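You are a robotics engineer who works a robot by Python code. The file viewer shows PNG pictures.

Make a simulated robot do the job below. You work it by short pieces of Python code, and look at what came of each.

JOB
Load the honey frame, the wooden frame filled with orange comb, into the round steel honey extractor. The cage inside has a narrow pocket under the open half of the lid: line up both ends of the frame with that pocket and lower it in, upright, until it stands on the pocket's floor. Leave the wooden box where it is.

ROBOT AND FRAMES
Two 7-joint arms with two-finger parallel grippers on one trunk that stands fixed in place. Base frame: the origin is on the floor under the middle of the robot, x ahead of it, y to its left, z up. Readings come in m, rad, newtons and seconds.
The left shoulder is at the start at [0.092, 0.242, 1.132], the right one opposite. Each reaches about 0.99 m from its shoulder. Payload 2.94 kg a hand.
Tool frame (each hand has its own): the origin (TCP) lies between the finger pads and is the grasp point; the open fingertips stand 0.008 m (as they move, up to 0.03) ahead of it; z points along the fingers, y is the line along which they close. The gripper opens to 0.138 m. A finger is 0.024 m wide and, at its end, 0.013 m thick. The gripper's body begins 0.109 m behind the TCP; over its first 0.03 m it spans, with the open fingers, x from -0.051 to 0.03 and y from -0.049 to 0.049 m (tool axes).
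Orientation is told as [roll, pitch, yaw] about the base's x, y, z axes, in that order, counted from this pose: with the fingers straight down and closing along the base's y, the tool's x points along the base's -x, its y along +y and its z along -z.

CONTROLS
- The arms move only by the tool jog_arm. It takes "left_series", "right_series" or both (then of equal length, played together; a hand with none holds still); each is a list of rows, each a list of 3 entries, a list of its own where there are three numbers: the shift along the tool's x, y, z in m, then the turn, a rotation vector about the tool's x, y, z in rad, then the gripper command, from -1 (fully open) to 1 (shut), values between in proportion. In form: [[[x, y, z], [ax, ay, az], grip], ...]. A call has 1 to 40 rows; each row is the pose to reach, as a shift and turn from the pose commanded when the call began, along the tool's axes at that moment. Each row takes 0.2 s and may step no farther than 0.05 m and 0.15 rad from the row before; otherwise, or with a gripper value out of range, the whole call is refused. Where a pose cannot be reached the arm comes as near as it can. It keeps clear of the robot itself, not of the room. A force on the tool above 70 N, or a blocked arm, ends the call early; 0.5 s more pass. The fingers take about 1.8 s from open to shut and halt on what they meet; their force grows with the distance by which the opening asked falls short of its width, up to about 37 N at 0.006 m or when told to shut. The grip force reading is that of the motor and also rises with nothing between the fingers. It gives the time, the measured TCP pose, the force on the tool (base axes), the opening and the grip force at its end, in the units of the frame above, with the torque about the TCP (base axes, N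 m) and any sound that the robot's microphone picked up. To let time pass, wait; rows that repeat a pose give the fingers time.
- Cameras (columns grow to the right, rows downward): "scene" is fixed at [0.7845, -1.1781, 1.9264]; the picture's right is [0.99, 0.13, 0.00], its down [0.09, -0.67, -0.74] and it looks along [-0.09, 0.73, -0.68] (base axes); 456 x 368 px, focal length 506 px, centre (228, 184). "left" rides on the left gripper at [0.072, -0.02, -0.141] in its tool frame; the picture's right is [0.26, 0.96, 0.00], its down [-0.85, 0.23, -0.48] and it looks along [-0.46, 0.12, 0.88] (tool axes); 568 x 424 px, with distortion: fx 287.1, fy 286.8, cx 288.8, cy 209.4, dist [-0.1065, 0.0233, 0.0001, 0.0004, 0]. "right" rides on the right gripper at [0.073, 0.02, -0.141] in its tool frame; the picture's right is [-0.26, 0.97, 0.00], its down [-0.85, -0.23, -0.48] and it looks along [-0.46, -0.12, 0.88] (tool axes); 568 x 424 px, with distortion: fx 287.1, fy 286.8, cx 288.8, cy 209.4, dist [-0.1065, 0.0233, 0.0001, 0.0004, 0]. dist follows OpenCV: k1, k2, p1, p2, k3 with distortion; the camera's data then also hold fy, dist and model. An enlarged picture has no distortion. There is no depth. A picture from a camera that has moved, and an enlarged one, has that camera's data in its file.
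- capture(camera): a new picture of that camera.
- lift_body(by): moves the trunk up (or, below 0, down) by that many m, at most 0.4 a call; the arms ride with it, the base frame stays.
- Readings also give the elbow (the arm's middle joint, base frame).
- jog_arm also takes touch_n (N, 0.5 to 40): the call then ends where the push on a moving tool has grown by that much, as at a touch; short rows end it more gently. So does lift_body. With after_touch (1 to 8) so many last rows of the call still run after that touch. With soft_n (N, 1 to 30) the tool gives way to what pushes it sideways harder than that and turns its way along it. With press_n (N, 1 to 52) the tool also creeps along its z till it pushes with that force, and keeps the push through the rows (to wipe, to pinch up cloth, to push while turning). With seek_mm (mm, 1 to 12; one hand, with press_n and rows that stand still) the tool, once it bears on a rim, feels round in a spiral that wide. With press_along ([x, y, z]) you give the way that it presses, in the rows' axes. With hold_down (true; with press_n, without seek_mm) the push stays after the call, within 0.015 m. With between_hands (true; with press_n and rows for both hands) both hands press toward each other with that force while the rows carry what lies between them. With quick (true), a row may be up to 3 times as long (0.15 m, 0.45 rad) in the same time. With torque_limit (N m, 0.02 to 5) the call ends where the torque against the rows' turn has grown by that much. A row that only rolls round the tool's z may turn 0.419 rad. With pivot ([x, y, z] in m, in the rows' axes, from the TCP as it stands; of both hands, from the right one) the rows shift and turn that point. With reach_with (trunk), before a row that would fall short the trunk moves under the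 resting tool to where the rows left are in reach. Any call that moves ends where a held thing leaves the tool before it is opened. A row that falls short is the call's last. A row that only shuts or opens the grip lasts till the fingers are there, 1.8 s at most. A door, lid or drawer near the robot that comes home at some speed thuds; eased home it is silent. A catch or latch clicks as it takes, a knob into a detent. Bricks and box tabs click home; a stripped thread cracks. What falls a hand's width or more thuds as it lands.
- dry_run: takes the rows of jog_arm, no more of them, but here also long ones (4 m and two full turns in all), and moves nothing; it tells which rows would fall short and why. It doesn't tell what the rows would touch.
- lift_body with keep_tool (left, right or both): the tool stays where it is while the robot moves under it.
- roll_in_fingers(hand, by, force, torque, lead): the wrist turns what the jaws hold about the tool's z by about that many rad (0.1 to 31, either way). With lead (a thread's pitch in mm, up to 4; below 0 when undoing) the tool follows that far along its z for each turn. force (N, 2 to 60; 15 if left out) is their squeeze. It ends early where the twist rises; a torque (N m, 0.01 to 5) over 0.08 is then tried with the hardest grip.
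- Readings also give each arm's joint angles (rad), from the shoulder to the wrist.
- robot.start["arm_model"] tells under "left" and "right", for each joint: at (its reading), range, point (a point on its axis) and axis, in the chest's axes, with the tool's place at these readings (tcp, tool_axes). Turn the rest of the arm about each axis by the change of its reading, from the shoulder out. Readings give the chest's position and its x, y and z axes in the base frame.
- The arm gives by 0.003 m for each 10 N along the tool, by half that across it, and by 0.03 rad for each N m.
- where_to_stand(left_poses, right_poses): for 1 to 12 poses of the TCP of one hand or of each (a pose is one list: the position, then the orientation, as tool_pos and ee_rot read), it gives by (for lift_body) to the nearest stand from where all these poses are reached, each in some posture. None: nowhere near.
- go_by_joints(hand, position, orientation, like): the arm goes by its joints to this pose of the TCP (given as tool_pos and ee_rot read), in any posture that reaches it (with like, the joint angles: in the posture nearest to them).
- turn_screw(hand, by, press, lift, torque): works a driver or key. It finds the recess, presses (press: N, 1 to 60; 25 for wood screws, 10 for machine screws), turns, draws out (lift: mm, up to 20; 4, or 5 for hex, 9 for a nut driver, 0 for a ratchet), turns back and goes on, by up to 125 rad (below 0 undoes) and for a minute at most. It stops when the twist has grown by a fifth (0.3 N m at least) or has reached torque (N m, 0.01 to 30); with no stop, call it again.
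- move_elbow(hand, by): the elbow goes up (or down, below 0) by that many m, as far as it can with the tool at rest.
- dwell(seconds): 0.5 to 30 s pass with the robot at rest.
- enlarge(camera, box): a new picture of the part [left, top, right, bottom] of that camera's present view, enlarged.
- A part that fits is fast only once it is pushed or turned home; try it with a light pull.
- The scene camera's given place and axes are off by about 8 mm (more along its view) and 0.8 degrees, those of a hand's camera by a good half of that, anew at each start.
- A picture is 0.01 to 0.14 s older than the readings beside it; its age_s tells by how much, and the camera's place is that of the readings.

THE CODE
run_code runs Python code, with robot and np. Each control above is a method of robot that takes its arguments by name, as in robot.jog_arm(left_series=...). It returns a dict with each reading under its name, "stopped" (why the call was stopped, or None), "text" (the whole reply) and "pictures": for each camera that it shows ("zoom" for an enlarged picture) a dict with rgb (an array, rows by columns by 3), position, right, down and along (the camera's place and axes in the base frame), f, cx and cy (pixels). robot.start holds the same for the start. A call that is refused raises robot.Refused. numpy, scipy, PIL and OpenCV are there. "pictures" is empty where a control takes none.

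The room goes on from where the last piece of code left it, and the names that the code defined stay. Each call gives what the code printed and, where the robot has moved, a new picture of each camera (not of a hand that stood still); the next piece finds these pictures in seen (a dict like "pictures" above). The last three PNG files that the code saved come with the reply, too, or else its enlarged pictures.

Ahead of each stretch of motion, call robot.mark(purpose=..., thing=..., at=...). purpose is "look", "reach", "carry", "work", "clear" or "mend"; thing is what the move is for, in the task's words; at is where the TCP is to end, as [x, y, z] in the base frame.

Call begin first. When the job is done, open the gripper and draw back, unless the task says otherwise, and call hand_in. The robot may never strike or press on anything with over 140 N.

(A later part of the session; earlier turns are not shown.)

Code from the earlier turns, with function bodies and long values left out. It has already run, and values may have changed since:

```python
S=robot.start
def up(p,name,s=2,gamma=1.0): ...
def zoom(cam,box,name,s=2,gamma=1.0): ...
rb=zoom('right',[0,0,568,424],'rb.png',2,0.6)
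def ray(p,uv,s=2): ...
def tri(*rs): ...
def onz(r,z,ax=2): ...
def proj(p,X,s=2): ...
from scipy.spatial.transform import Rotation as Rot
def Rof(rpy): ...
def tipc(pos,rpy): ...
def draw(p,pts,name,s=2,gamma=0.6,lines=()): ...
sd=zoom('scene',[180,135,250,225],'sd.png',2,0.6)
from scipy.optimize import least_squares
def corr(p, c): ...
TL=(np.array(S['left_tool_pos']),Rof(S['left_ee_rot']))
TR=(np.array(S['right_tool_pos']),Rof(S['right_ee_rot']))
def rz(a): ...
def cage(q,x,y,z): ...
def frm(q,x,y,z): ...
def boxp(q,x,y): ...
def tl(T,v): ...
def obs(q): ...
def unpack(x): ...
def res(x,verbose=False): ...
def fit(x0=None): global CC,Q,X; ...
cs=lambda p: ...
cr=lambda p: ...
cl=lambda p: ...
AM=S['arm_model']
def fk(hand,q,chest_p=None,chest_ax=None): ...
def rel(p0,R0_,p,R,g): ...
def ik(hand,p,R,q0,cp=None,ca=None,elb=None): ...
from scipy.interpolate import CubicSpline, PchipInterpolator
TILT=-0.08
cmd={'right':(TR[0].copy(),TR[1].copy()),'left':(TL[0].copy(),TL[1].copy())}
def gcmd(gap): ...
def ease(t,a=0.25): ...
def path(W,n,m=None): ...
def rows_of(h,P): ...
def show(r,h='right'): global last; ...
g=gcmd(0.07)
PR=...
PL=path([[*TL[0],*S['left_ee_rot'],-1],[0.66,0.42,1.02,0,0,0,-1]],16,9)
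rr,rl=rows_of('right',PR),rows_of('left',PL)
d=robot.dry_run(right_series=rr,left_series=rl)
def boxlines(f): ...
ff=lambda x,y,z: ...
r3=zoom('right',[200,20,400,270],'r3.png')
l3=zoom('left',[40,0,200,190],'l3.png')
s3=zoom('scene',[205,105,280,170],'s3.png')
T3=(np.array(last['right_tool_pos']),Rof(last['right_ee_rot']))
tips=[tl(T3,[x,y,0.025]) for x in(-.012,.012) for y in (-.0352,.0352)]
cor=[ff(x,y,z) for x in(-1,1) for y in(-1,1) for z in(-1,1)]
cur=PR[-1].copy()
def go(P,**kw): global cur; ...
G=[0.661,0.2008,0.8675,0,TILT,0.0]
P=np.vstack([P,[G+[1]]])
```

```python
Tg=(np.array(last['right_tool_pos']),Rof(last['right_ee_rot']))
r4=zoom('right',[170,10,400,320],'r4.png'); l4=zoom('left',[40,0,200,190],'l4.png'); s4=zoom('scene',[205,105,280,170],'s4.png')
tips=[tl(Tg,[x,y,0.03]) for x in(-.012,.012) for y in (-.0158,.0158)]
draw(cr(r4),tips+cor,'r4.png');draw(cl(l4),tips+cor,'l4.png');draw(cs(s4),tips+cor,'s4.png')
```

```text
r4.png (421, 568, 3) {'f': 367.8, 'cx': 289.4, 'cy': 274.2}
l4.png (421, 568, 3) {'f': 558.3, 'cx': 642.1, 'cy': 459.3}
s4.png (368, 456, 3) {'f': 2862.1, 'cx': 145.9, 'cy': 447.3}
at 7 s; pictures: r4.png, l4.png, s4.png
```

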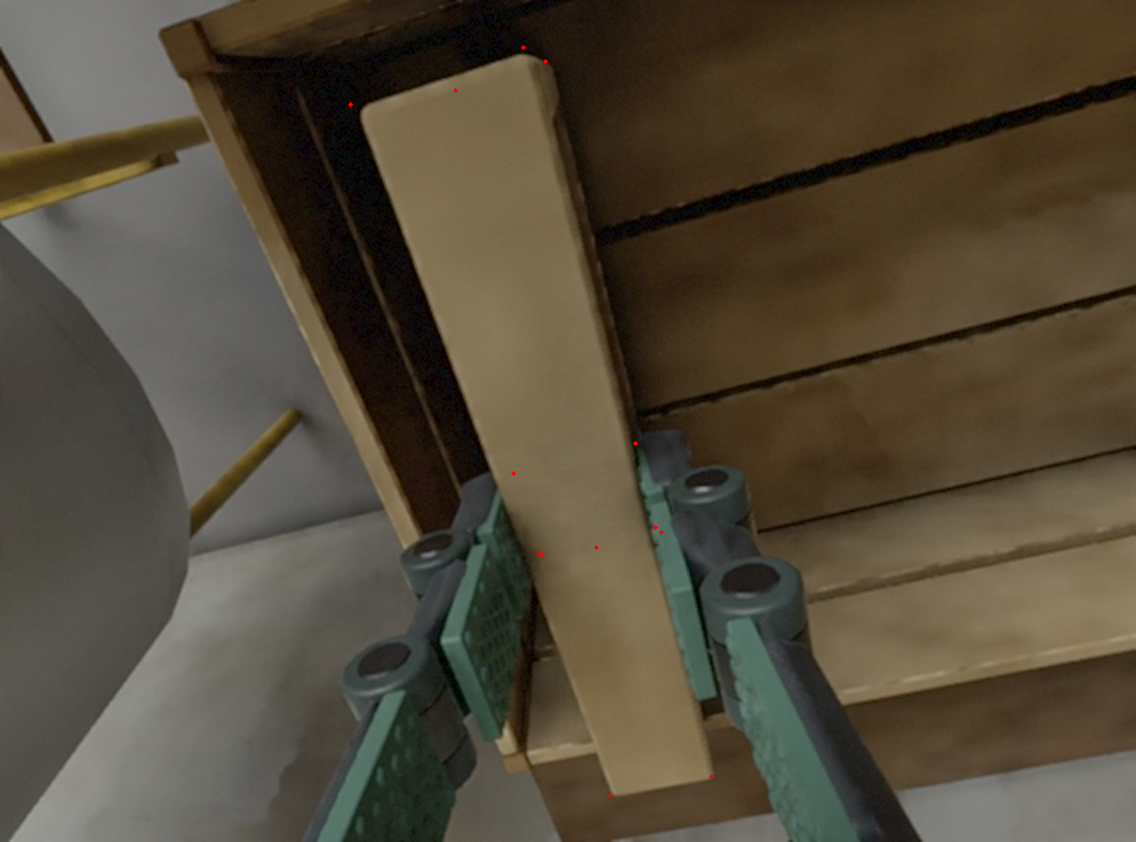

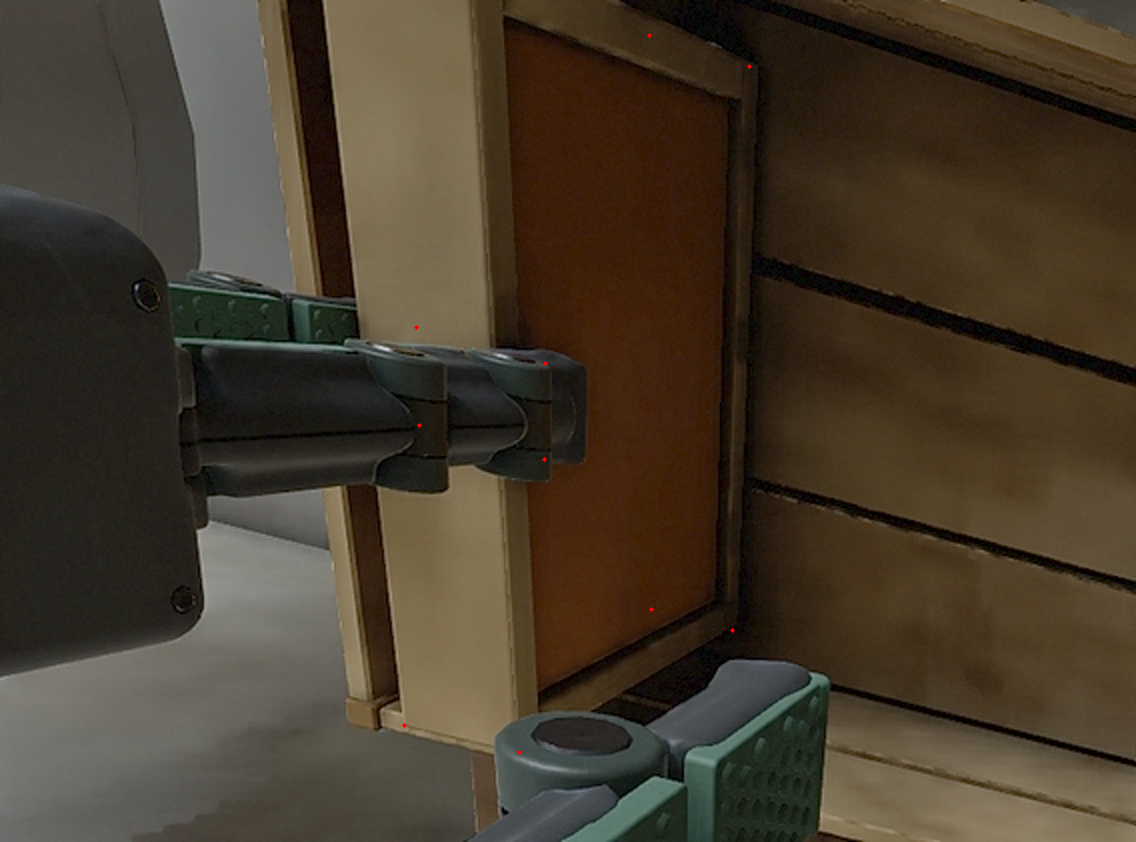

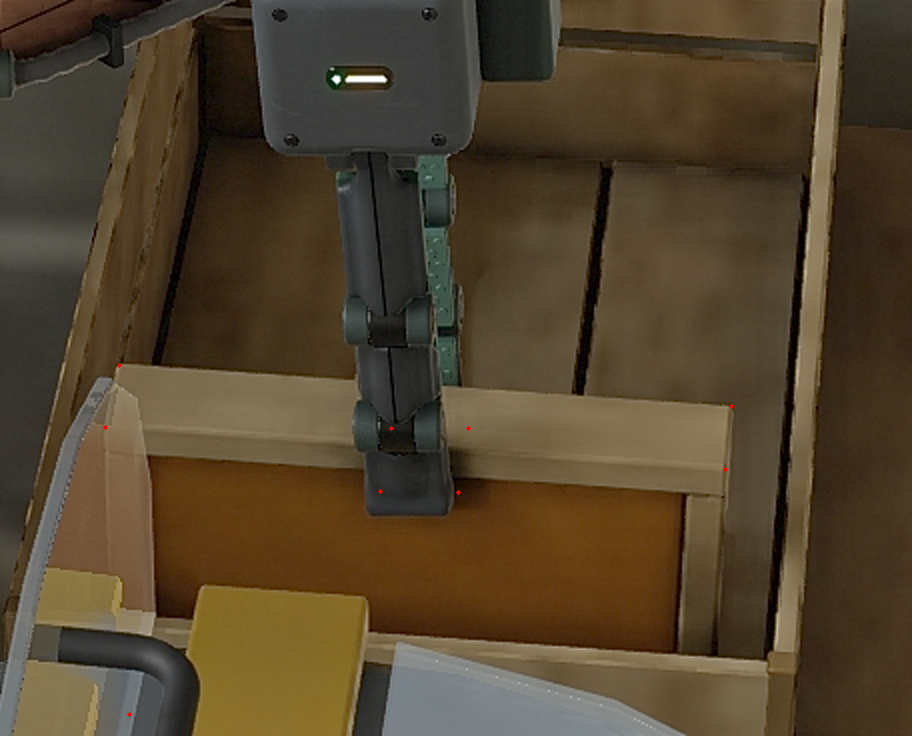

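```python
H=np.pi/2
W=[cur,[0.660,0.2005,0.93,0,TILT,0,1],[0.655,0.198,0.995,0,TILT,0,1],[0.61,0.165,1.10,0,TILT,-0.65,1],[0.545,0.085,1.17,0,TILT,-H,1]]
P=path(W,24)
print(np.abs(np.diff(P[:,5])).max(),np.linalg.norm(np.diff(P[:,:3],axis=0),axis=1).max())
d=robot.dry_run(right_series=rows_of('right',P));print(d['text'])
if d['text']=='every row is in reach':
    robot.mark(purpose='carry',thing='honey frame',at=[0.544,-0.268,0.878])
    r=go(P)
```

```text
0.14650644740527863 0.032686814841397634
every row is in reach
stopped None t 12.1
  right_tool_pos [0.5443, 0.0844, 1.1698]
  right_ee_rot [0.002, -0.083, -1.57]
  right_wrist_force [-0.3, 0.1, -5.5]
  right_wrist_torque [0.0, 0.01, 0.03]
  right_finger_gap 0.0315
  right_finger_force 36.7
  right_joint angles [2.246, 0.48, -1.435, 0.998, -1.084, 1.857, -0.541]
  right_elbow [0.4087, -0.2039, 1.3419]
  right joints allow a turn about the tool's z of [4.014, -2.443]
  trunk travel left (down, up) [-0.286, 0.448]
  chest position [0.0483, 0.0003, 1.1143]
  chest axes [[0.991, -0.0001, -0.1336], [0.0, 1.0, -0.0006], [0.1336, 0.0006, 0.991]]
  wrist [0.544 0.106 1.427] axis [-0.86  0.51 -0.04]
at 12 s; pictures: scene, right
```

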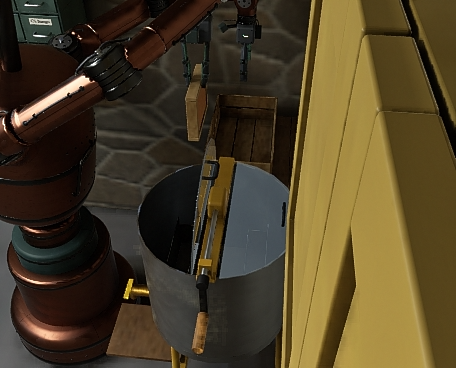

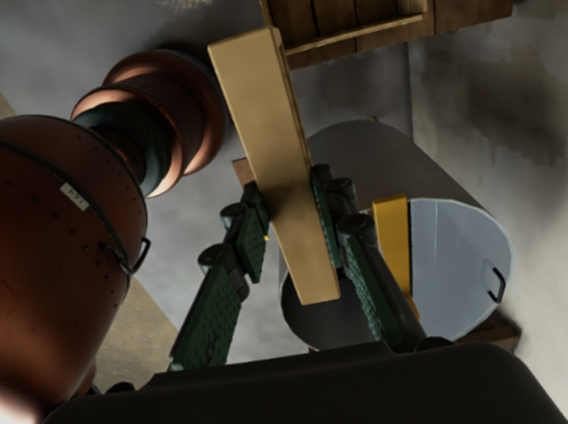

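```python
Q['fb']=0.712
Ft=lambda x,y,z: Tg[1].T@(ff(x,y,z)+[0,0.0005,0]-Tg[0])
def held(T): return lambda x,y,z: tl(T,Ft(x,y,z))
def Tnow(): return (np.array(last['right_tool_pos']),Rof(last['right_ee_rot']))
s5=zoom('scene',[160,50,240,150],'s5.png')
hf=held(Tnow());draw(cs(s5),[hf(x,y,z) for x in(-1,1) for y in(-1,1) for z in(-1,1)],'s5.png')
r5=zoom('right',[270,150,530,360],'r5.png',2,0.6)
r=robot.lift_body(by=0.33,keep_tool='right');show(r);show(r,'left')
```

```text
s5.png (368, 456, 3) {'f': 1860.4, 'cx': 331.0, 'cy': 493.1}
r5.png (421, 568, 3) {'f': 524.8, 'cx': 58.7, 'cy': 117.4}
stopped None t 17.7
  right_tool_pos [0.5443, 0.0846, 1.1698]
  right_ee_rot [0.0, -0.081, -1.569]
  right_wrist_force [0.5, 0.0, -4.0]
  right_wrist_torque [0.01, -0.01, 0.01]
  right_finger_gap 0.0315
  right_finger_force 36.7
  right_joint angles [1.719, 0.328, -1.651, 1.126, -1.304, 1.37, -0.492]
  right_elbow [0.4152, -0.2064, 1.5152]
  trunk travel left (down, up) [-0.616, 0.118]
  chest position [0.0022, 0.0006, 1.4445]
  chest axes [[1.0, 0.0, -0.0038], [0.0, 1.0, -0.0004], [0.0038, 0.0004, 1.0]]
  wrist [0.544 0.106 1.426] axis [-0.88  0.47 -0.04]
stopped None t 17.7
  left_tool_pos [0.6472, 0.4216, 1.3846]
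  left_ee_rot [0.0, -0.055, 0.001]
  left_wrist_force [-0.5, 0.1, 0.3]
  left_wrist_torque [0.01, 0.0, 0.0]
  left_finger_gap 0.1378
  left_finger_force 0.0
  left_joint angles [1.539, 1.175, -1.164, 0.962, -1.511, 1.784, -3.009]
  left_elbow [0.308, 0.4954, 1.5475]
  trunk travel left (down, up) [-0.616, 0.118]
  chest position [0.0022, 0.0006, 1.4445]
  chest axes [[1.0, 0.0, -0.0038], [0.0, 1.0, -0.0004], [0.0038, 0.0004, 1.0]]
  wrist [0.632 0.421 1.64 ] axis [0.13 0.99 0.01]
at 18 s; pictures: scene, left, s5.png, r5.png
```

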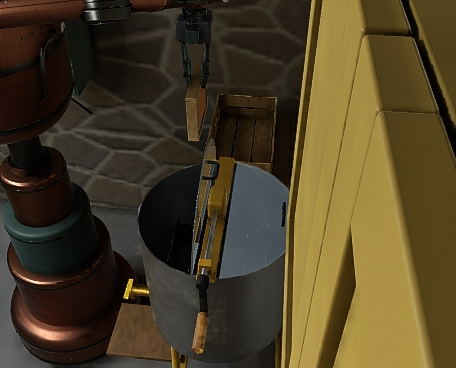

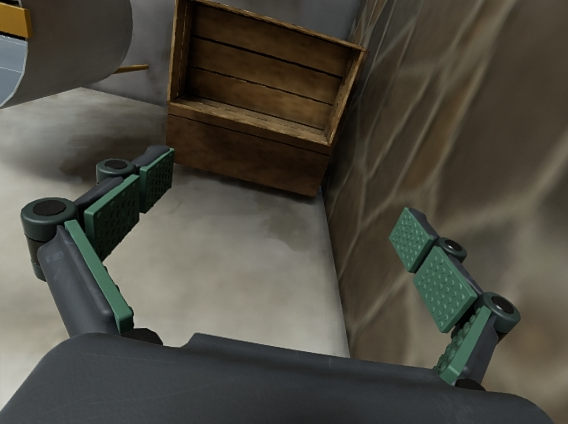

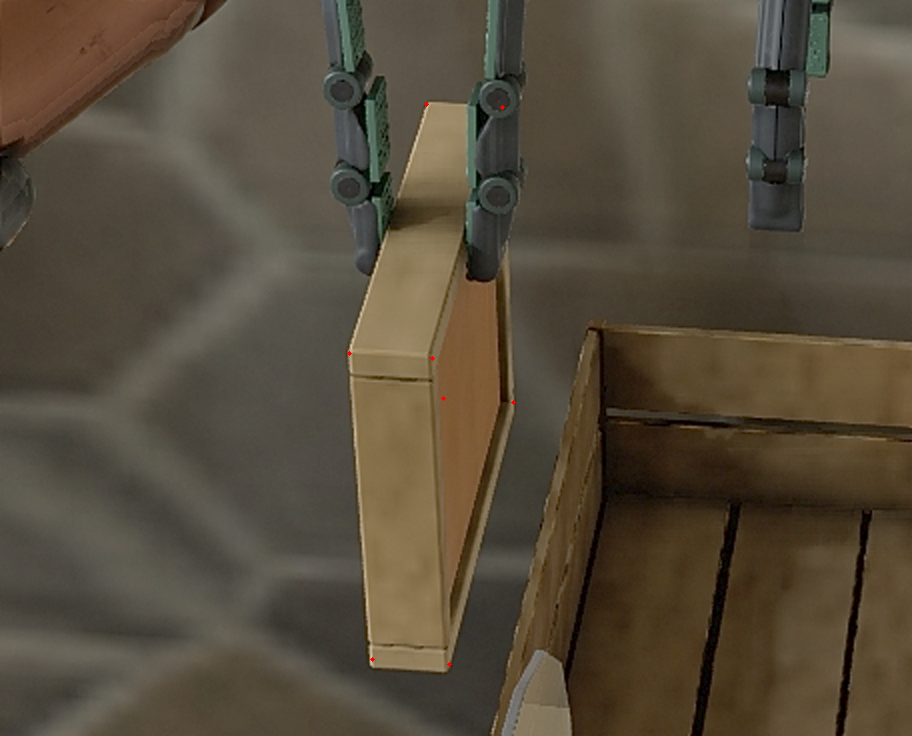

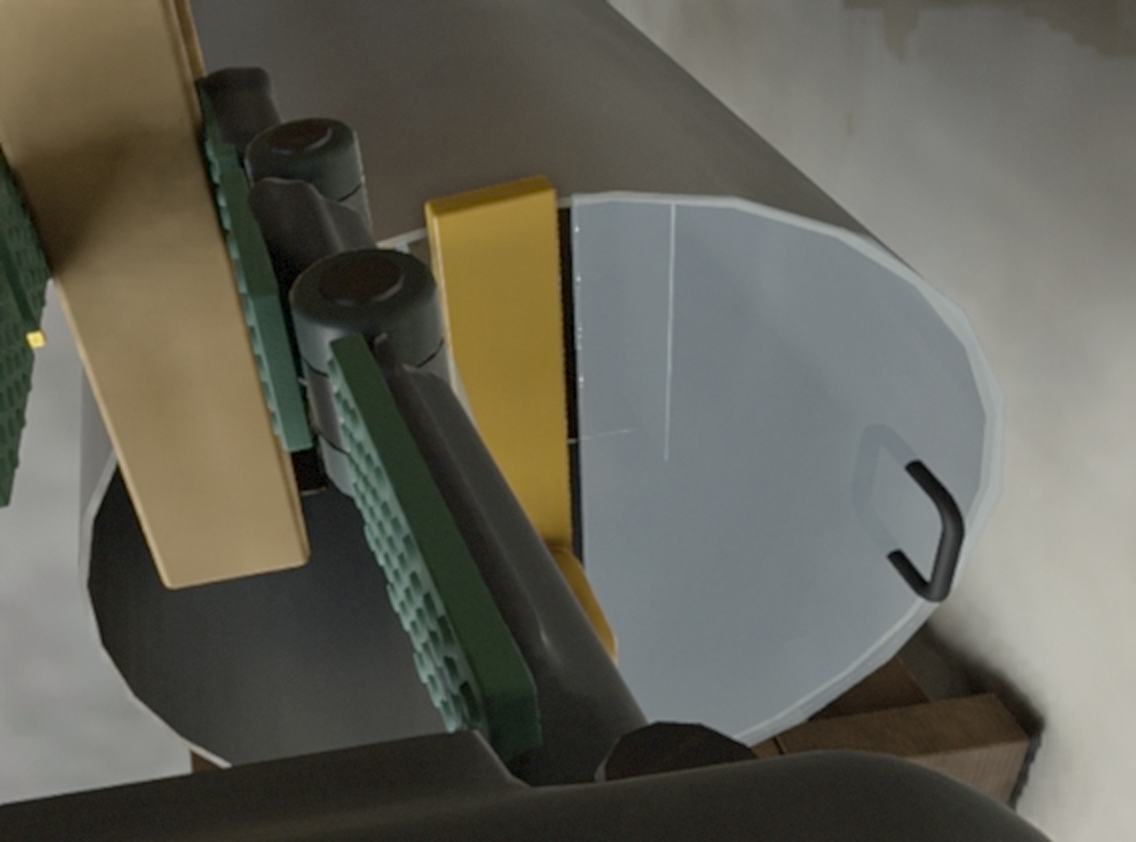

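```python
Q['fb']=0.7085
print([onz(ray(cr(rb),uv),0) for uv in [(0,235),(160,210)]])
s6=zoom('scene',[150,0,240,75],'s6.png')
T=Tnow()
draw(cs(s6),[tl(T,[x,y,z]) for x in (-.03,.03) for y in(-.049,.049) for z in(-.109,-.18)]+[tl(T,[0,.07,z]) for z in (-.1,-.12,-.14,-.16,-.18,-.2)],'s6.png',gamma=0.5)
cg=lambda x,y,z:cage(Q,x,y,z)
draw(cr(r5),[cg(sx_*Q['ro'],sy*Q['hl'],z) for sx_ in(-1,1) for sy in(-1,1) for z in (Q['zh'],Q['zt'])]+[cg(sx_*Q['ri'],sy*Q['hl'],Q['zt']) for sx_ in(-1,1) for sy in(-1,1)]+[cg(.21*np.cos(a),.21*np.sin(a),.977) for a in np.arange(0,6.28,.2)],'r5.png')
print('bar',tri(ray(cr(r5),(433,217)),ray(cs(sd),(497,178))),tri(ray(cr(r5),(555,190)),ray(cs(sd),(615,185))),'lid',tri(ray(cr(r5),(575,197)),ray(cs(sd),(639,218))))
```

```text
[array([ 0.302 , -1.4771,  0.    ]), array([ 0.3494, -1.0999,  0.    ])]
s6.png (368, 456, 3) {'f': 2480.5, 'cx': 389.9, 'cy': 902.8}
bar (array([ 0.6276, -0.0481,  0.9878]), [0.0006, 0.0006]) (array([ 0.6701, -0.0478,  0.9885]), [0.0009, 0.0009]) lid (array([ 0.6795, -0.0573,  0.982 ]), [0.0007, 0.0007])
at 18 s; pictures: s6.png, r5.png
```

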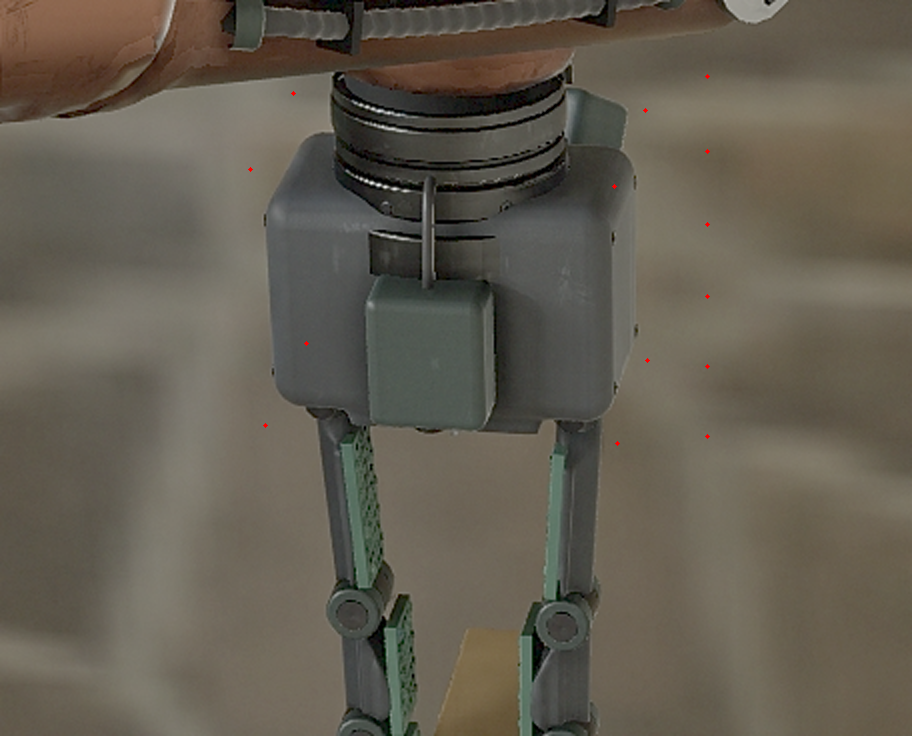

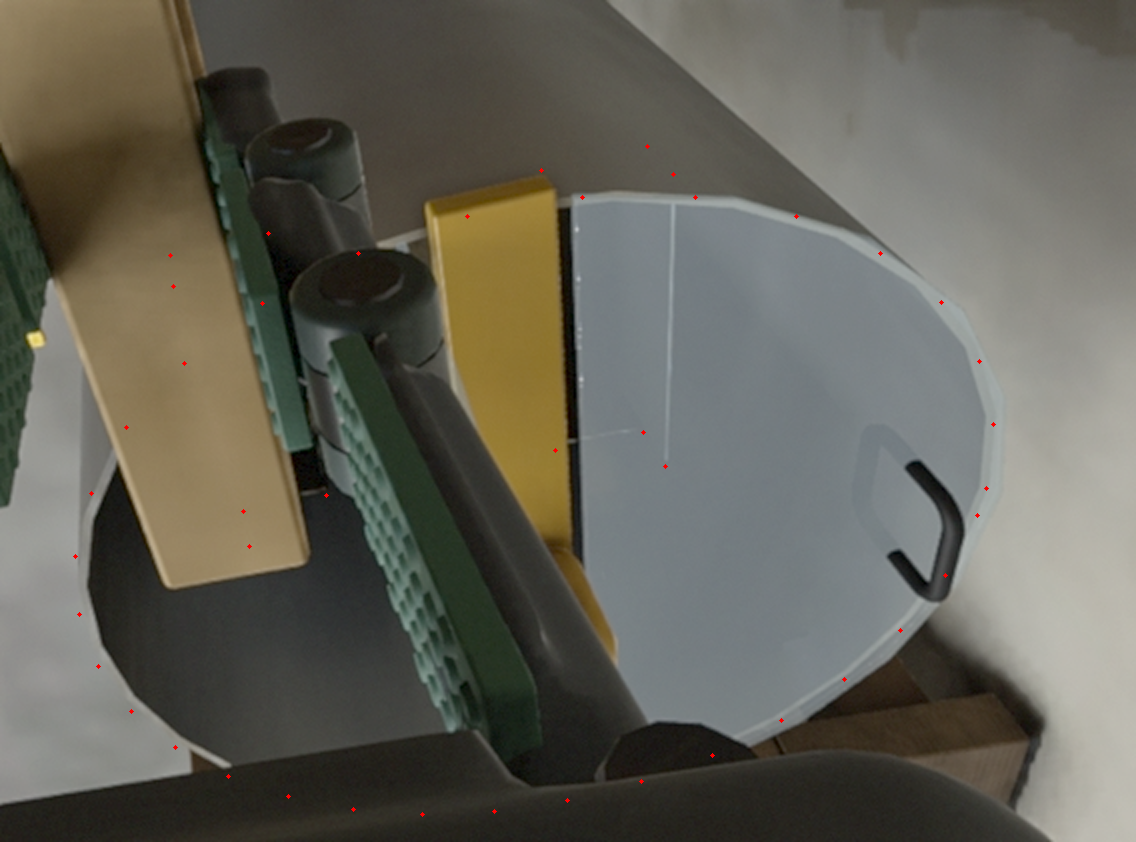

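```python
O=[0,-0.082,-H,1]
W=[cur,[0.543,-0.08,1.171]+O,[0.543,-0.215,1.167]+O,[0.5435,-0.262,1.125]+O,[0.544,-0.267,1.02]+O]
P=path(W,22)
d=robot.dry_run(right_series=rows_of('right',P));print(d['text'])
if d['text']=='every row is in reach': r=go(P)
```

```text
every row is in reach
stopped None t 22.5
  right_tool_pos [0.547, -0.2679, 1.0224]
  right_ee_rot [-0.003, -0.085, -1.569]
  right_wrist_force [-0.4, -0.2, -4.6]
  right_wrist_torque [0.0, 0.0, 0.02]
  right_finger_gap 0.0315
  right_finger_force 36.8
  right_joint angles [1.381, 0.977, -1.777, 1.461, -1.525, 1.082, -0.819]
  right_elbow [0.3457, -0.4666, 1.4609]
  right joints allow a turn about the tool's z of [3.84, -2.094]
  trunk travel left (down, up) [-0.616, 0.118]
  chest position [0.0025, -0.0008, 1.4437]
  chest axes [[1.0, 0.0, -0.0038], [0.0, 1.0, 0.0], [0.0038, 0.0, 1.0]]
  wrist [ 0.547 -0.246  1.278] axis [-0.68  0.73 -0.06]
at 22 s; pictures: scene, right
```

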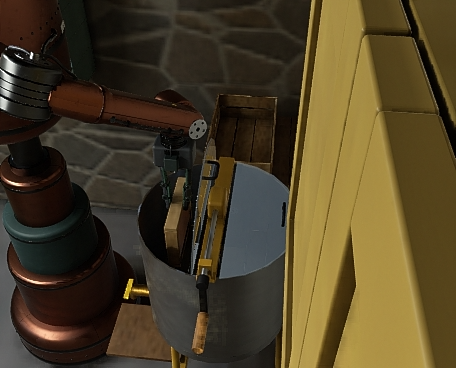

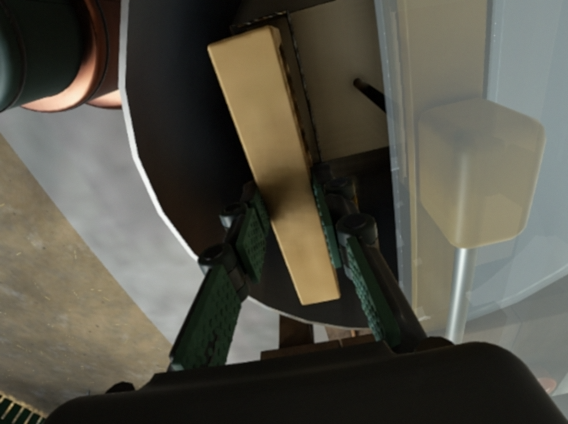

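```python
T=Tnow();cp,ca=last['chest position'],last['chest axes'];qn=np.array(last['right_joint angles'])
def lidgap(P,A):
    # smallest distance of wrist housing rings to the raised lid (half disc)
    best=9;a=-A[5];u=np.cross(a,[0,0,1]);u/=np.linalg.norm(u);v=np.cross(a,u)
    for s_,r_ in((-.04,.03),(-.03,.041),(.04,.041),(.09,.034),(.106,.026)):
        for t in np.arange(0,6.28,.1):
            p=P[5]+a*s_+r_*(u*np.cos(t)+v*np.sin(t));e=max(0,np.hypot(p[1]+.268,p[2]-.95)-.214)
            dx=max(0,.614-p[0]);best=min(best,np.hypot(e,dx))
    return round(best,3)
for z in (1.022,0.96,0.883):
  q=qn.copy()
  for ez in (1.46,1.38,1.3,1.25,1.2,1.17,1.14,1.11,1.05):
    rg=np.array(AM['right']['range']);p=np.array([.544,-.268,z])
    def f(q):
        P,A,t,TT=fk('right',q,cp,ca);return np.r_[(t-p)*10,Rot.from_matrix(TT@T[1].T).as_rotvec()*3,0.2*(P[3][2]-ez)]
    q=least_squares(f,np.clip(q,rg[:,0]+1e-4,rg[:,1]-1e-4),bounds=(rg[:,0],rg[:,1])).x
    P,A,t,TT=fk('right',q,cp,ca);print(z,q.round(2),P[3].round(3),A[5].round(2),lidgap(P,A))
r7=zoom('right',[190,0,400,200],'r7.png');s7=zoom('scene',[140,165,230,280],'s7.png')
hf=held(T);fc=[hf(x,y,z) for x in(-1,1) for y in(-1,1) for z in(-1,1)]
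pk=[cg(-Q['ro'],sy*Q['hl'],z) for sy in(-1,1) for z in (Q['zh'],Q['zt'])]+[cg(-Q['ri'],sy*Q['hl'],Q['zt']) for sy in(-1,0,1)]+[cg(0,0,Q['zf'])]
draw(cr(r7),pk,'r7.png',gamma=.45);draw(cs(s7),pk+fc,'s7.png',gamma=.45)
print(np.round(fc,4))
```

```text
1.022 [ 1.38  0.98 -1.78  1.47 -1.53  1.08 -0.81] [ 0.347 -0.466  1.46 ] [-0.69  0.72 -0.06] 0.083
1.022 [ 1.07  0.97 -1.27  1.47 -1.79  1.36 -0.84] [ 0.318 -0.489  1.38 ] [-0.67  0.74 -0.06] 0.084
1.022 [ 0.81  0.86 -0.83  1.49 -2.05  1.61 -0.93] [ 0.29  -0.482  1.3  ] [-0.6   0.8  -0.07] 0.085
1.022 [ 0.68  0.75 -0.57  1.5  -2.24  1.76 -1.03] [ 0.273 -0.462  1.25 ] [-0.52  0.85 -0.07] 0.086
1.022 [ 0.57  0.59 -0.31  1.53 -2.48  1.92 -1.17] [ 0.255 -0.426  1.2  ] [-0.39  0.92 -0.08] 0.088
1.022 [ 0.52  0.46 -0.15  1.56 -2.67  2.01 -1.3 ] [ 0.244 -0.391  1.17 ] [-0.26  0.96 -0.08] 0.091
1.022 [ 0.52  0.46 -0.15  1.56 -2.67  2.01 -1.3 ] [ 0.244 -0.391  1.17 ] [-0.26  0.96 -0.08] 0.091
1.022 [ 0.52  0.46 -0.15  1.56 -2.67  2.01 -1.31] [ 0.244 -0.391  1.17 ] [-0.26  0.96 -0.08] 0.091
1.022 [ 0.52  0.46 -0.15  1.56 -2.67  2.01 -1.31] [ 0.244 -0.391  1.17 ] [-0.26  0.96 -0.08] 0.091
0.96 [ 1.45  0.85 -2.09  1.37 -1.37  0.83 -0.85] [ 0.373 -0.424  1.46 ] [-0.66  0.75 -0.06] 0.028
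0.96 [ 1.13  0.92 -1.52  1.37 -1.73  1.16 -0.84] [ 0.335 -0.469  1.38 ] [-0.67  0.74 -0.06] 0.028
0.96 [ 0.84  0.85 -1.02  1.39 -2.02  1.43 -0.92] [ 0.297 -0.475  1.3  ] [-0.61  0.79 -0.07] 0.03
0.96 [ 0.69  0.75 -0.73  1.4  -2.21  1.58 -1.01] [ 0.273 -0.462  1.25 ] [-0.53  0.84 -0.07] 0.033
0.96 [ 0.56  0.61 -0.45  1.43 -2.44  1.73 -1.14] [ 0.249 -0.432  1.2  ] [-0.41  0.91 -0.08] 0.036
0.96 [ 0.5   0.5  -0.27  1.45 -2.61  1.82 -1.26] [ 0.235 -0.403  1.17 ] [-0.31  0.95 -0.08] 0.039
0.96 [ 0.45  0.34 -0.07  1.49 -2.84  1.91 -1.42] [ 0.221 -0.359  1.14 ] [-0.15  0.99 -0.08] 0.044
0.96 [ 0.44  0.33 -0.05  1.5  -2.86  1.92 -1.44] [ 0.219 -0.354  1.138] [-0.13  0.99 -0.08] 0.044
0.96 [ 0.44  0.33 -0.05  1.5  -2.86  1.92 -1.44] [ 0.219 -0.354  1.138] [-0.13  0.99 -0.08] 0.044
0.883 [ 1.52  0.59 -2.57  1.24 -0.84  0.49 -1.08] [ 0.406 -0.342  1.444] [-0.47  0.88 -0.07] 0.0
0.883 [ 1.23  0.78 -1.91  1.2  -1.5   0.86 -0.88] [ 0.366 -0.421  1.38 ] [-0.64  0.76 -0.06] 0.0
0.883 [ 0.91  0.8  -1.3   1.21 -1.92  1.18 -0.92] [ 0.315 -0.452  1.3  ] [-0.6   0.79 -0.07] 0.0
0.883 [ 0.73  0.73 -0.95  1.23 -2.14  1.35 -1.01] [ 0.284 -0.449  1.25 ] [-0.54  0.84 -0.07] 0.0
0.883 [ 0.58  0.62 -0.62  1.25 -2.39  1.51 -1.13] [ 0.253 -0.428  1.2  ] [-0.43  0.9  -0.08] 0.0
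0.883 [ 0.5   0.51 -0.42  1.28 -2.56  1.6  -1.23] [ 0.234 -0.405  1.17 ] [-0.33  0.94 -0.08] 0.007
0.883 [ 0.43  0.38 -0.19  1.31 -2.78  1.69 -1.38] [ 0.215 -0.367  1.14 ] [-0.19  0.98 -0.08] 0.018
0.883 [ 0.41  0.32 -0.11  1.33 -2.86  1.71 -1.44] [ 0.209 -0.351  1.131] [-0.14  0.99 -0.08] 0.023
0.883 [ 0.41  0.32 -0.11  1.33 -2.86  1.71 -1.44] [ 0.209 -0.351  1.131] [-0.14  0.99 -0.08] 0.023
r7.png (421, 568, 3) {'f': 560.2, 'cx': 270.9, 'cy': 439.4}
s7.png (368, 456, 3) {'f': 1617.7, 'cx': 365.6, 'cy': 60.8}
[[ 0.5297 -0.175   0.8627]
 [ 0.5297 -0.1749  1.0098]
 [ 0.561  -0.1748  0.8627]
 [ 0.561  -0.1747  1.0098]
 [ 0.5312 -0.363   0.8629]
 [ 0.5312 -0.3628  1.01  ]
 [ 0.5625 -0.3627  0.8629]
 [ 0.5625 -0.3626  1.01  ]]
at 22 s; pictures: r7.png, s7.png
```

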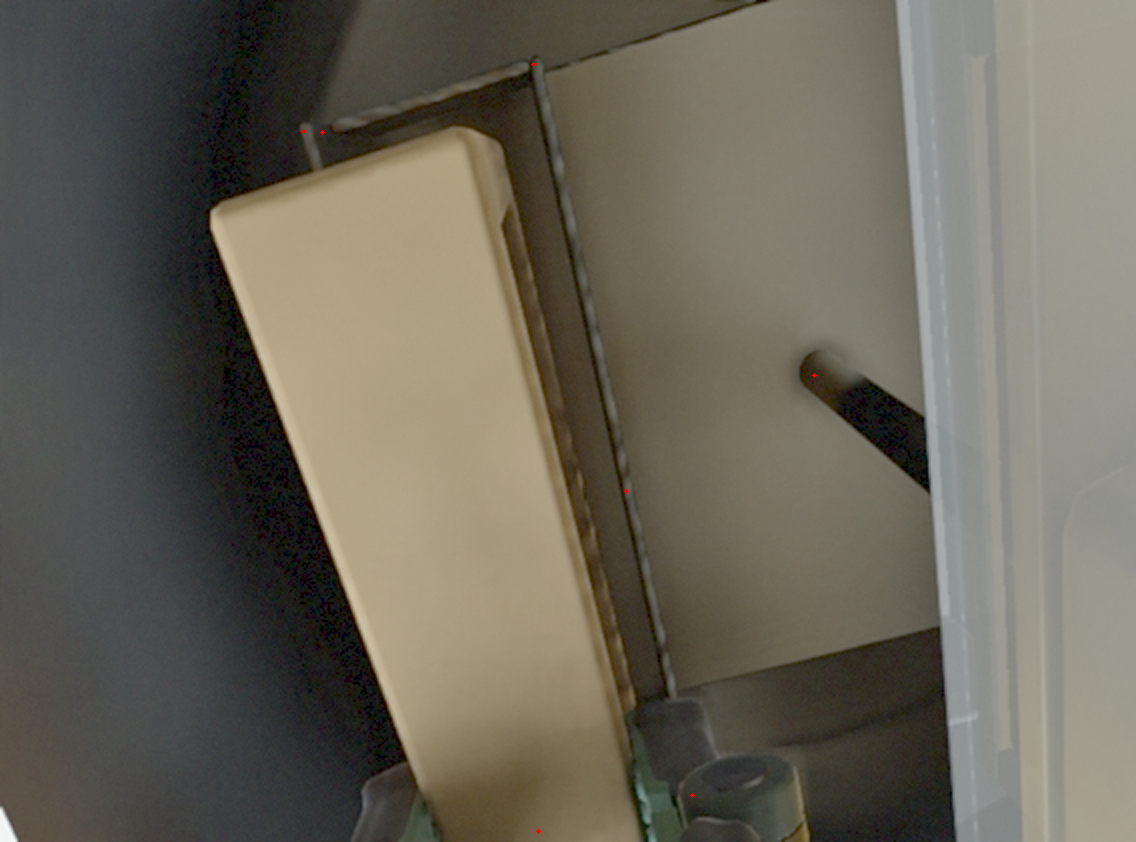

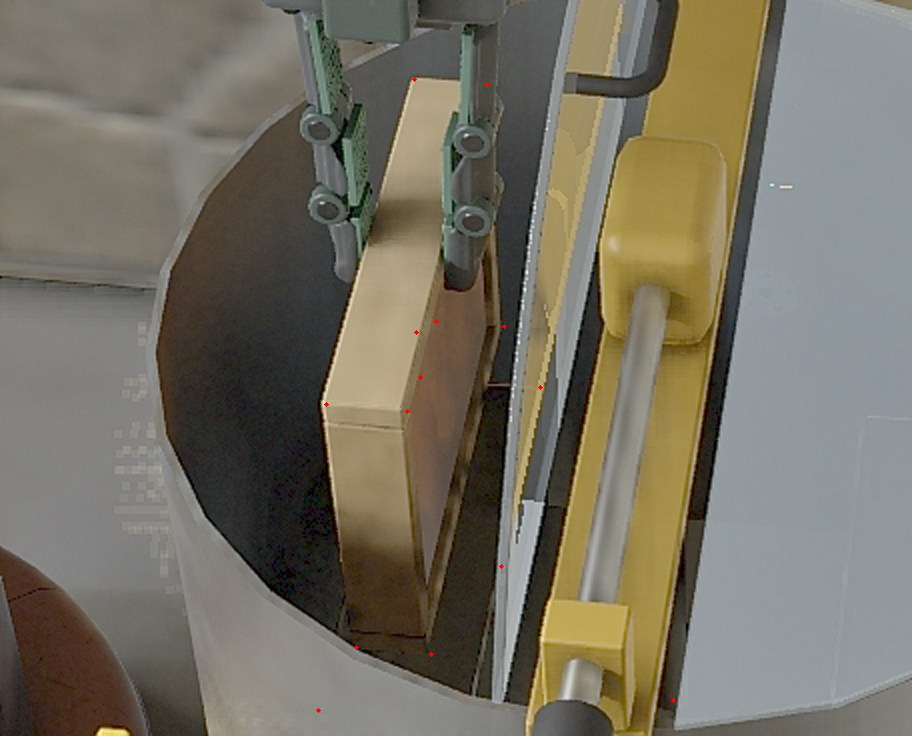

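```python
def gapnow():
    P,A,t,TT=fk('right',last['right_joint angles'],last['chest position'],last['chest axes']);return lidgap(P,A)
r=robot.move_elbow(hand='right',by=-0.29);show(r);print(gapnow())
```

```text
stopped None t 25.1
  right_tool_pos [0.5447, -0.2684, 1.0216]
  right_ee_rot [0.001, -0.086, -1.571]
  right_wrist_force [-0.9, 0.4, -3.5]
  right_wrist_torque [0.0, 0.02, -0.02]
  right_finger_gap 0.0315
  right_finger_force 36.4
  right_joint angles [0.527, 0.476, -0.169, 1.553, -2.644, 1.99, -1.286]
  right_elbow [0.2426, -0.3956, 1.1749]
  trunk travel left (down, up) [-0.616, 0.118]
  chest position [0.0017, -0.0001, 1.4458]
  chest axes [[1.0, -0.0001, -0.0037], [0.0001, 1.0, -0.0002], [0.0037, 0.0002, 1.0]]
  wrist [ 0.544 -0.246  1.279] axis [-0.28  0.96 -0.08]
0.091
at 25 s; pictures: scene
```

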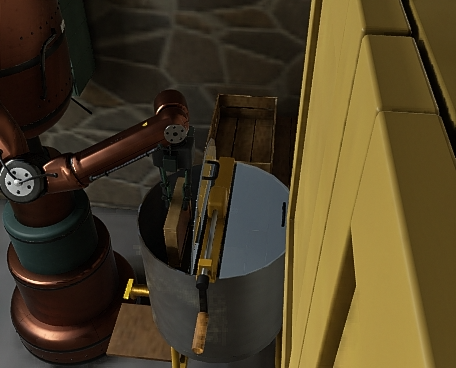

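```python
def sync(g):
    global cur
    cur=np.r_[last['right_tool_pos'],last['right_ee_rot'],g];cmd['right']=(cur[:3].copy(),Rof(cur[3:6]))
sync(1)
P=path([cur,[0.5435,-0.2678,0.945,0.001,-0.084,-H,1]],8)
r=go(P,touch_n=5);print(gapnow())
s8=zoom('scene',[135,95,245,280],'s8.png',2,0.5)
```

```text
stopped None t 28.8
  right_tool_pos [0.5441, -0.2669, 0.9432]
  right_ee_rot [0.001, -0.085, -1.568]
  right_wrist_force [-0.5, 0.4, -4.5]
  right_wrist_torque [0.03, -0.02, 0.0]
  right_finger_gap 0.0315
  right_finger_force 36.6
  right_joint angles [0.585, 0.649, -0.541, 1.393, -2.381, 1.655, -1.108]
  right_elbow [0.2509, -0.4401, 1.2119]
  right joints allow a turn about the tool's z of [4.363, -2.094]
  trunk travel left (down, up) [-0.616, 0.118]
  chest position [0.0023, -0.0002, 1.4439]
  chest axes [[1.0, 0.0, -0.0038], [0.0, 1.0, 0.0002], [0.0038, -0.0002, 1.0]]
  wrist [ 0.543 -0.245  1.2  ] axis [-0.45  0.89 -0.08]
0.024
s8.png (368, 456, 3) {'f': 1005.6, 'cx': 303.6, 'cy': 177.0}
at 29 s; pictures: scene, right, s8.png
```

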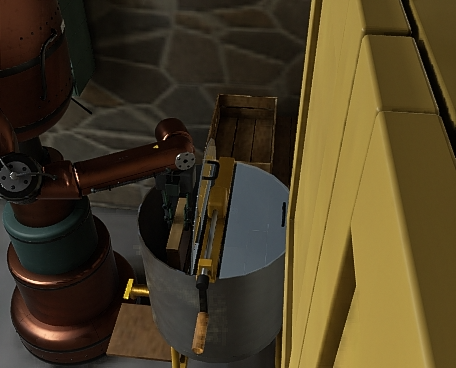

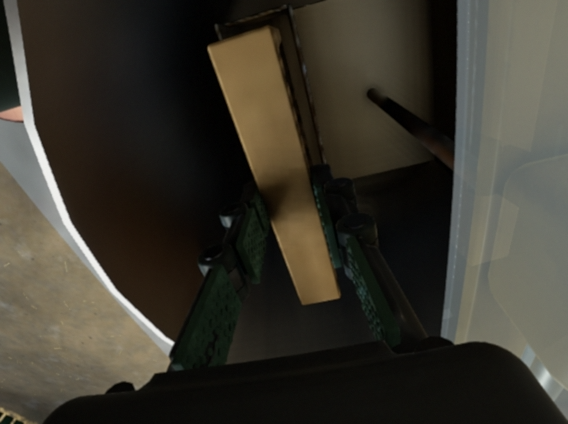

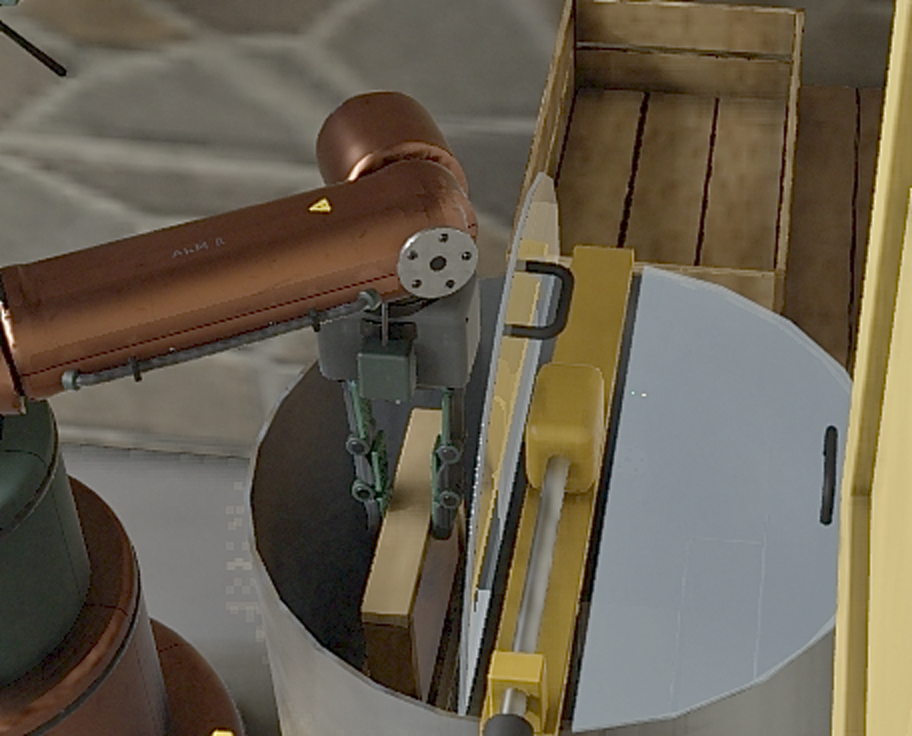

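```python
print('housing x',onz(ray(cs(s8),(479,255)),-0.328,1),onz(ray(cs(s8),(475,215)),-0.305,1),onz(ray(cs(s8),(468,190)),-0.265,1))
tgt=[0.539,-0.2685,0.932,0.025,-0.083,-H-0.002,1]
Tt=(np.array(tgt[:3]),Rof(tgt[3:6]));print('wrist',tl(Tt,[0,0,-.257]),'bottom',held(Tt)(0,0,-1))
assert tl(Tt,[0,0,-.257])[0]<0.535
r=go(path([cur,tgt],3),touch_n=5);print(gapnow())
```

```text
housing x [ 0.6112 -0.328   1.2075] [ 0.6056 -0.305   1.2172] [ 0.5942 -0.265   1.2032]
wrist [ 0.53261828 -0.24718733  1.18803524] bottom [ 0.54251766 -0.26916116  0.77243531]
stopped None t 29.9
  right_tool_pos [0.5393, -0.2675, 0.932]
  right_ee_rot [0.02, -0.082, -1.57]
  right_wrist_force [-0.1, -0.1, -4.1]
  right_wrist_torque [-0.02, -0.02, 0.0]
  right_finger_gap 0.0315
  right_finger_force 37.0
  right_joint angles [0.557, 0.654, -0.55, 1.408, -2.393, 1.618, -1.1]
  right_elbow [0.246, -0.44, 1.2032]
  right joints allow a turn about the tool's z of [4.363, -2.094]
  trunk travel left (down, up) [-0.616, 0.118]
  chest position [0.0023, -0.0001, 1.444]
  chest axes [[1.0, 0.0, -0.0038], [0.0, 1.0, 0.0001], [0.0038, -0.0001, 1.0]]
  wrist [ 0.533 -0.247  1.187] axis [-0.45  0.89 -0.08]
0.021
at 30 s; pictures: scene, right
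```

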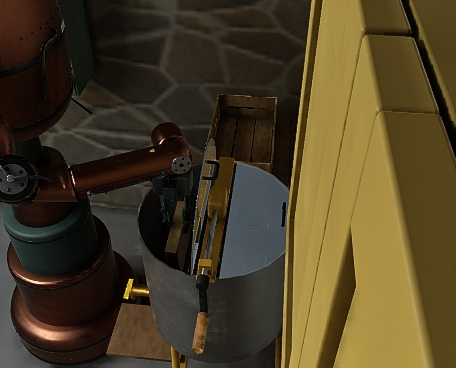

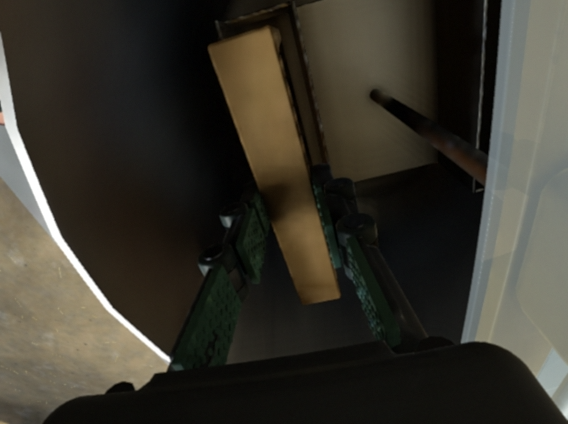

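```python
zs=list(np.linspace(0.932,0.890,10)[1:])+list(np.arange(0.8875,0.8735,-0.0015))
P=np.array([np.r_[cur[:2],z,cur[3:]] for z in zs])
r=go(P,touch_n=3.5);print(gapnow())
s9=zoom('scene',[135,115,245,280],'s9.png',2,0.5)
r9=zoom('right',[180,0,400,320],'r9.png',2,0.45)
```

```text
stopped stopped in row 15 (right hand): the force on the tool changed by as much as was asked; the commanded pose now lies on the row's line, as far along as the tool got t 33.4
  right_tool_pos [0.5398, -0.2678, 0.8842]
  right_ee_rot [0.02, -0.082, -1.57]
  right_wrist_force [0.6, -0.4, -4.6]
  right_wrist_torque [-0.01, 0.02, 0.0]
  right_finger_gap 0.0315
  right_finger_force 36.9
  right_joint angles [0.543, 0.616, -0.586, 1.304, -2.421, 1.513, -1.127]
  right_elbow [0.2412, -0.4323, 1.1954]
  right joints allow a turn about the tool's z of [4.363, -2.094]
  trunk travel left (down, up) [-0.615, 0.119]
  chest position [0.0022, 0.0, 1.444]
  chest axes [[1.0, 0.0, -0.0037], [0.0, 1.0, 0.0], [0.0037, 0.0, 1.0]]
  wrist [ 0.534 -0.247  1.141] axis [-0.43  0.9  -0.08]
t: 33.4
left_tool_pos: [0.646, 0.4202, 1.3837]
left_ee_rot: [0.0, -0.055, 0.001]
left_wrist_force: [0.3, -0.9, 0.2]
left_wrist_torque: [-0.01, 0.01, -0.01]
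left_finger_gap: 0.1378
left_finger_force: 0.1
left_joint angles: [1.539, 1.175, -1.164, 0.962, -1.511, 1.785, -3.009]
left_elbow: [0.308, 0.4954, 1.5475]
right_tool_pos: [0.5398, -0.2678, 0.8842]
right_ee_rot: [0.02, -0.082, -1.57]
right_wrist_force: [0.6, -0.4, -4.6]
right_wrist_torque: [-0.01, 0.02, 0.0]
right_finger_gap: 0.0315
right_finger_force: 36.9
right_joint angles: [0.543, 0.616, -0.586, 1.304, -2.421, 1.513, -1.127]
right_elbow: [0.2412, -0.4323, 1.1954]
right joints allow a turn about the tool's z of: [4.363, -2.094]
trunk travel left (down, up): [-0.615, 0.119]
chest position: [0.0022, 0.0, 1.444]
chest axes: [[1.0, 0.0, -0.0037], [0.0, 1.0, 0.0], [0.0037, 0.0, 1.0]]
stopped in row 15 (right hand): the force on the tool changed by as much as was asked; the commanded pose now lies on the row's line, as far along as the tool got
0.011
s9.png (368, 456, 3) {'f': 1127.5, 'cx': 312.8, 'cy': 153.9}
r9.png (421, 568, 3) {'f': 356.0, 'cx': 282.5, 'cy': 279.4}
at 33 s; pictures: scene, right, s9.png, r9.png
```

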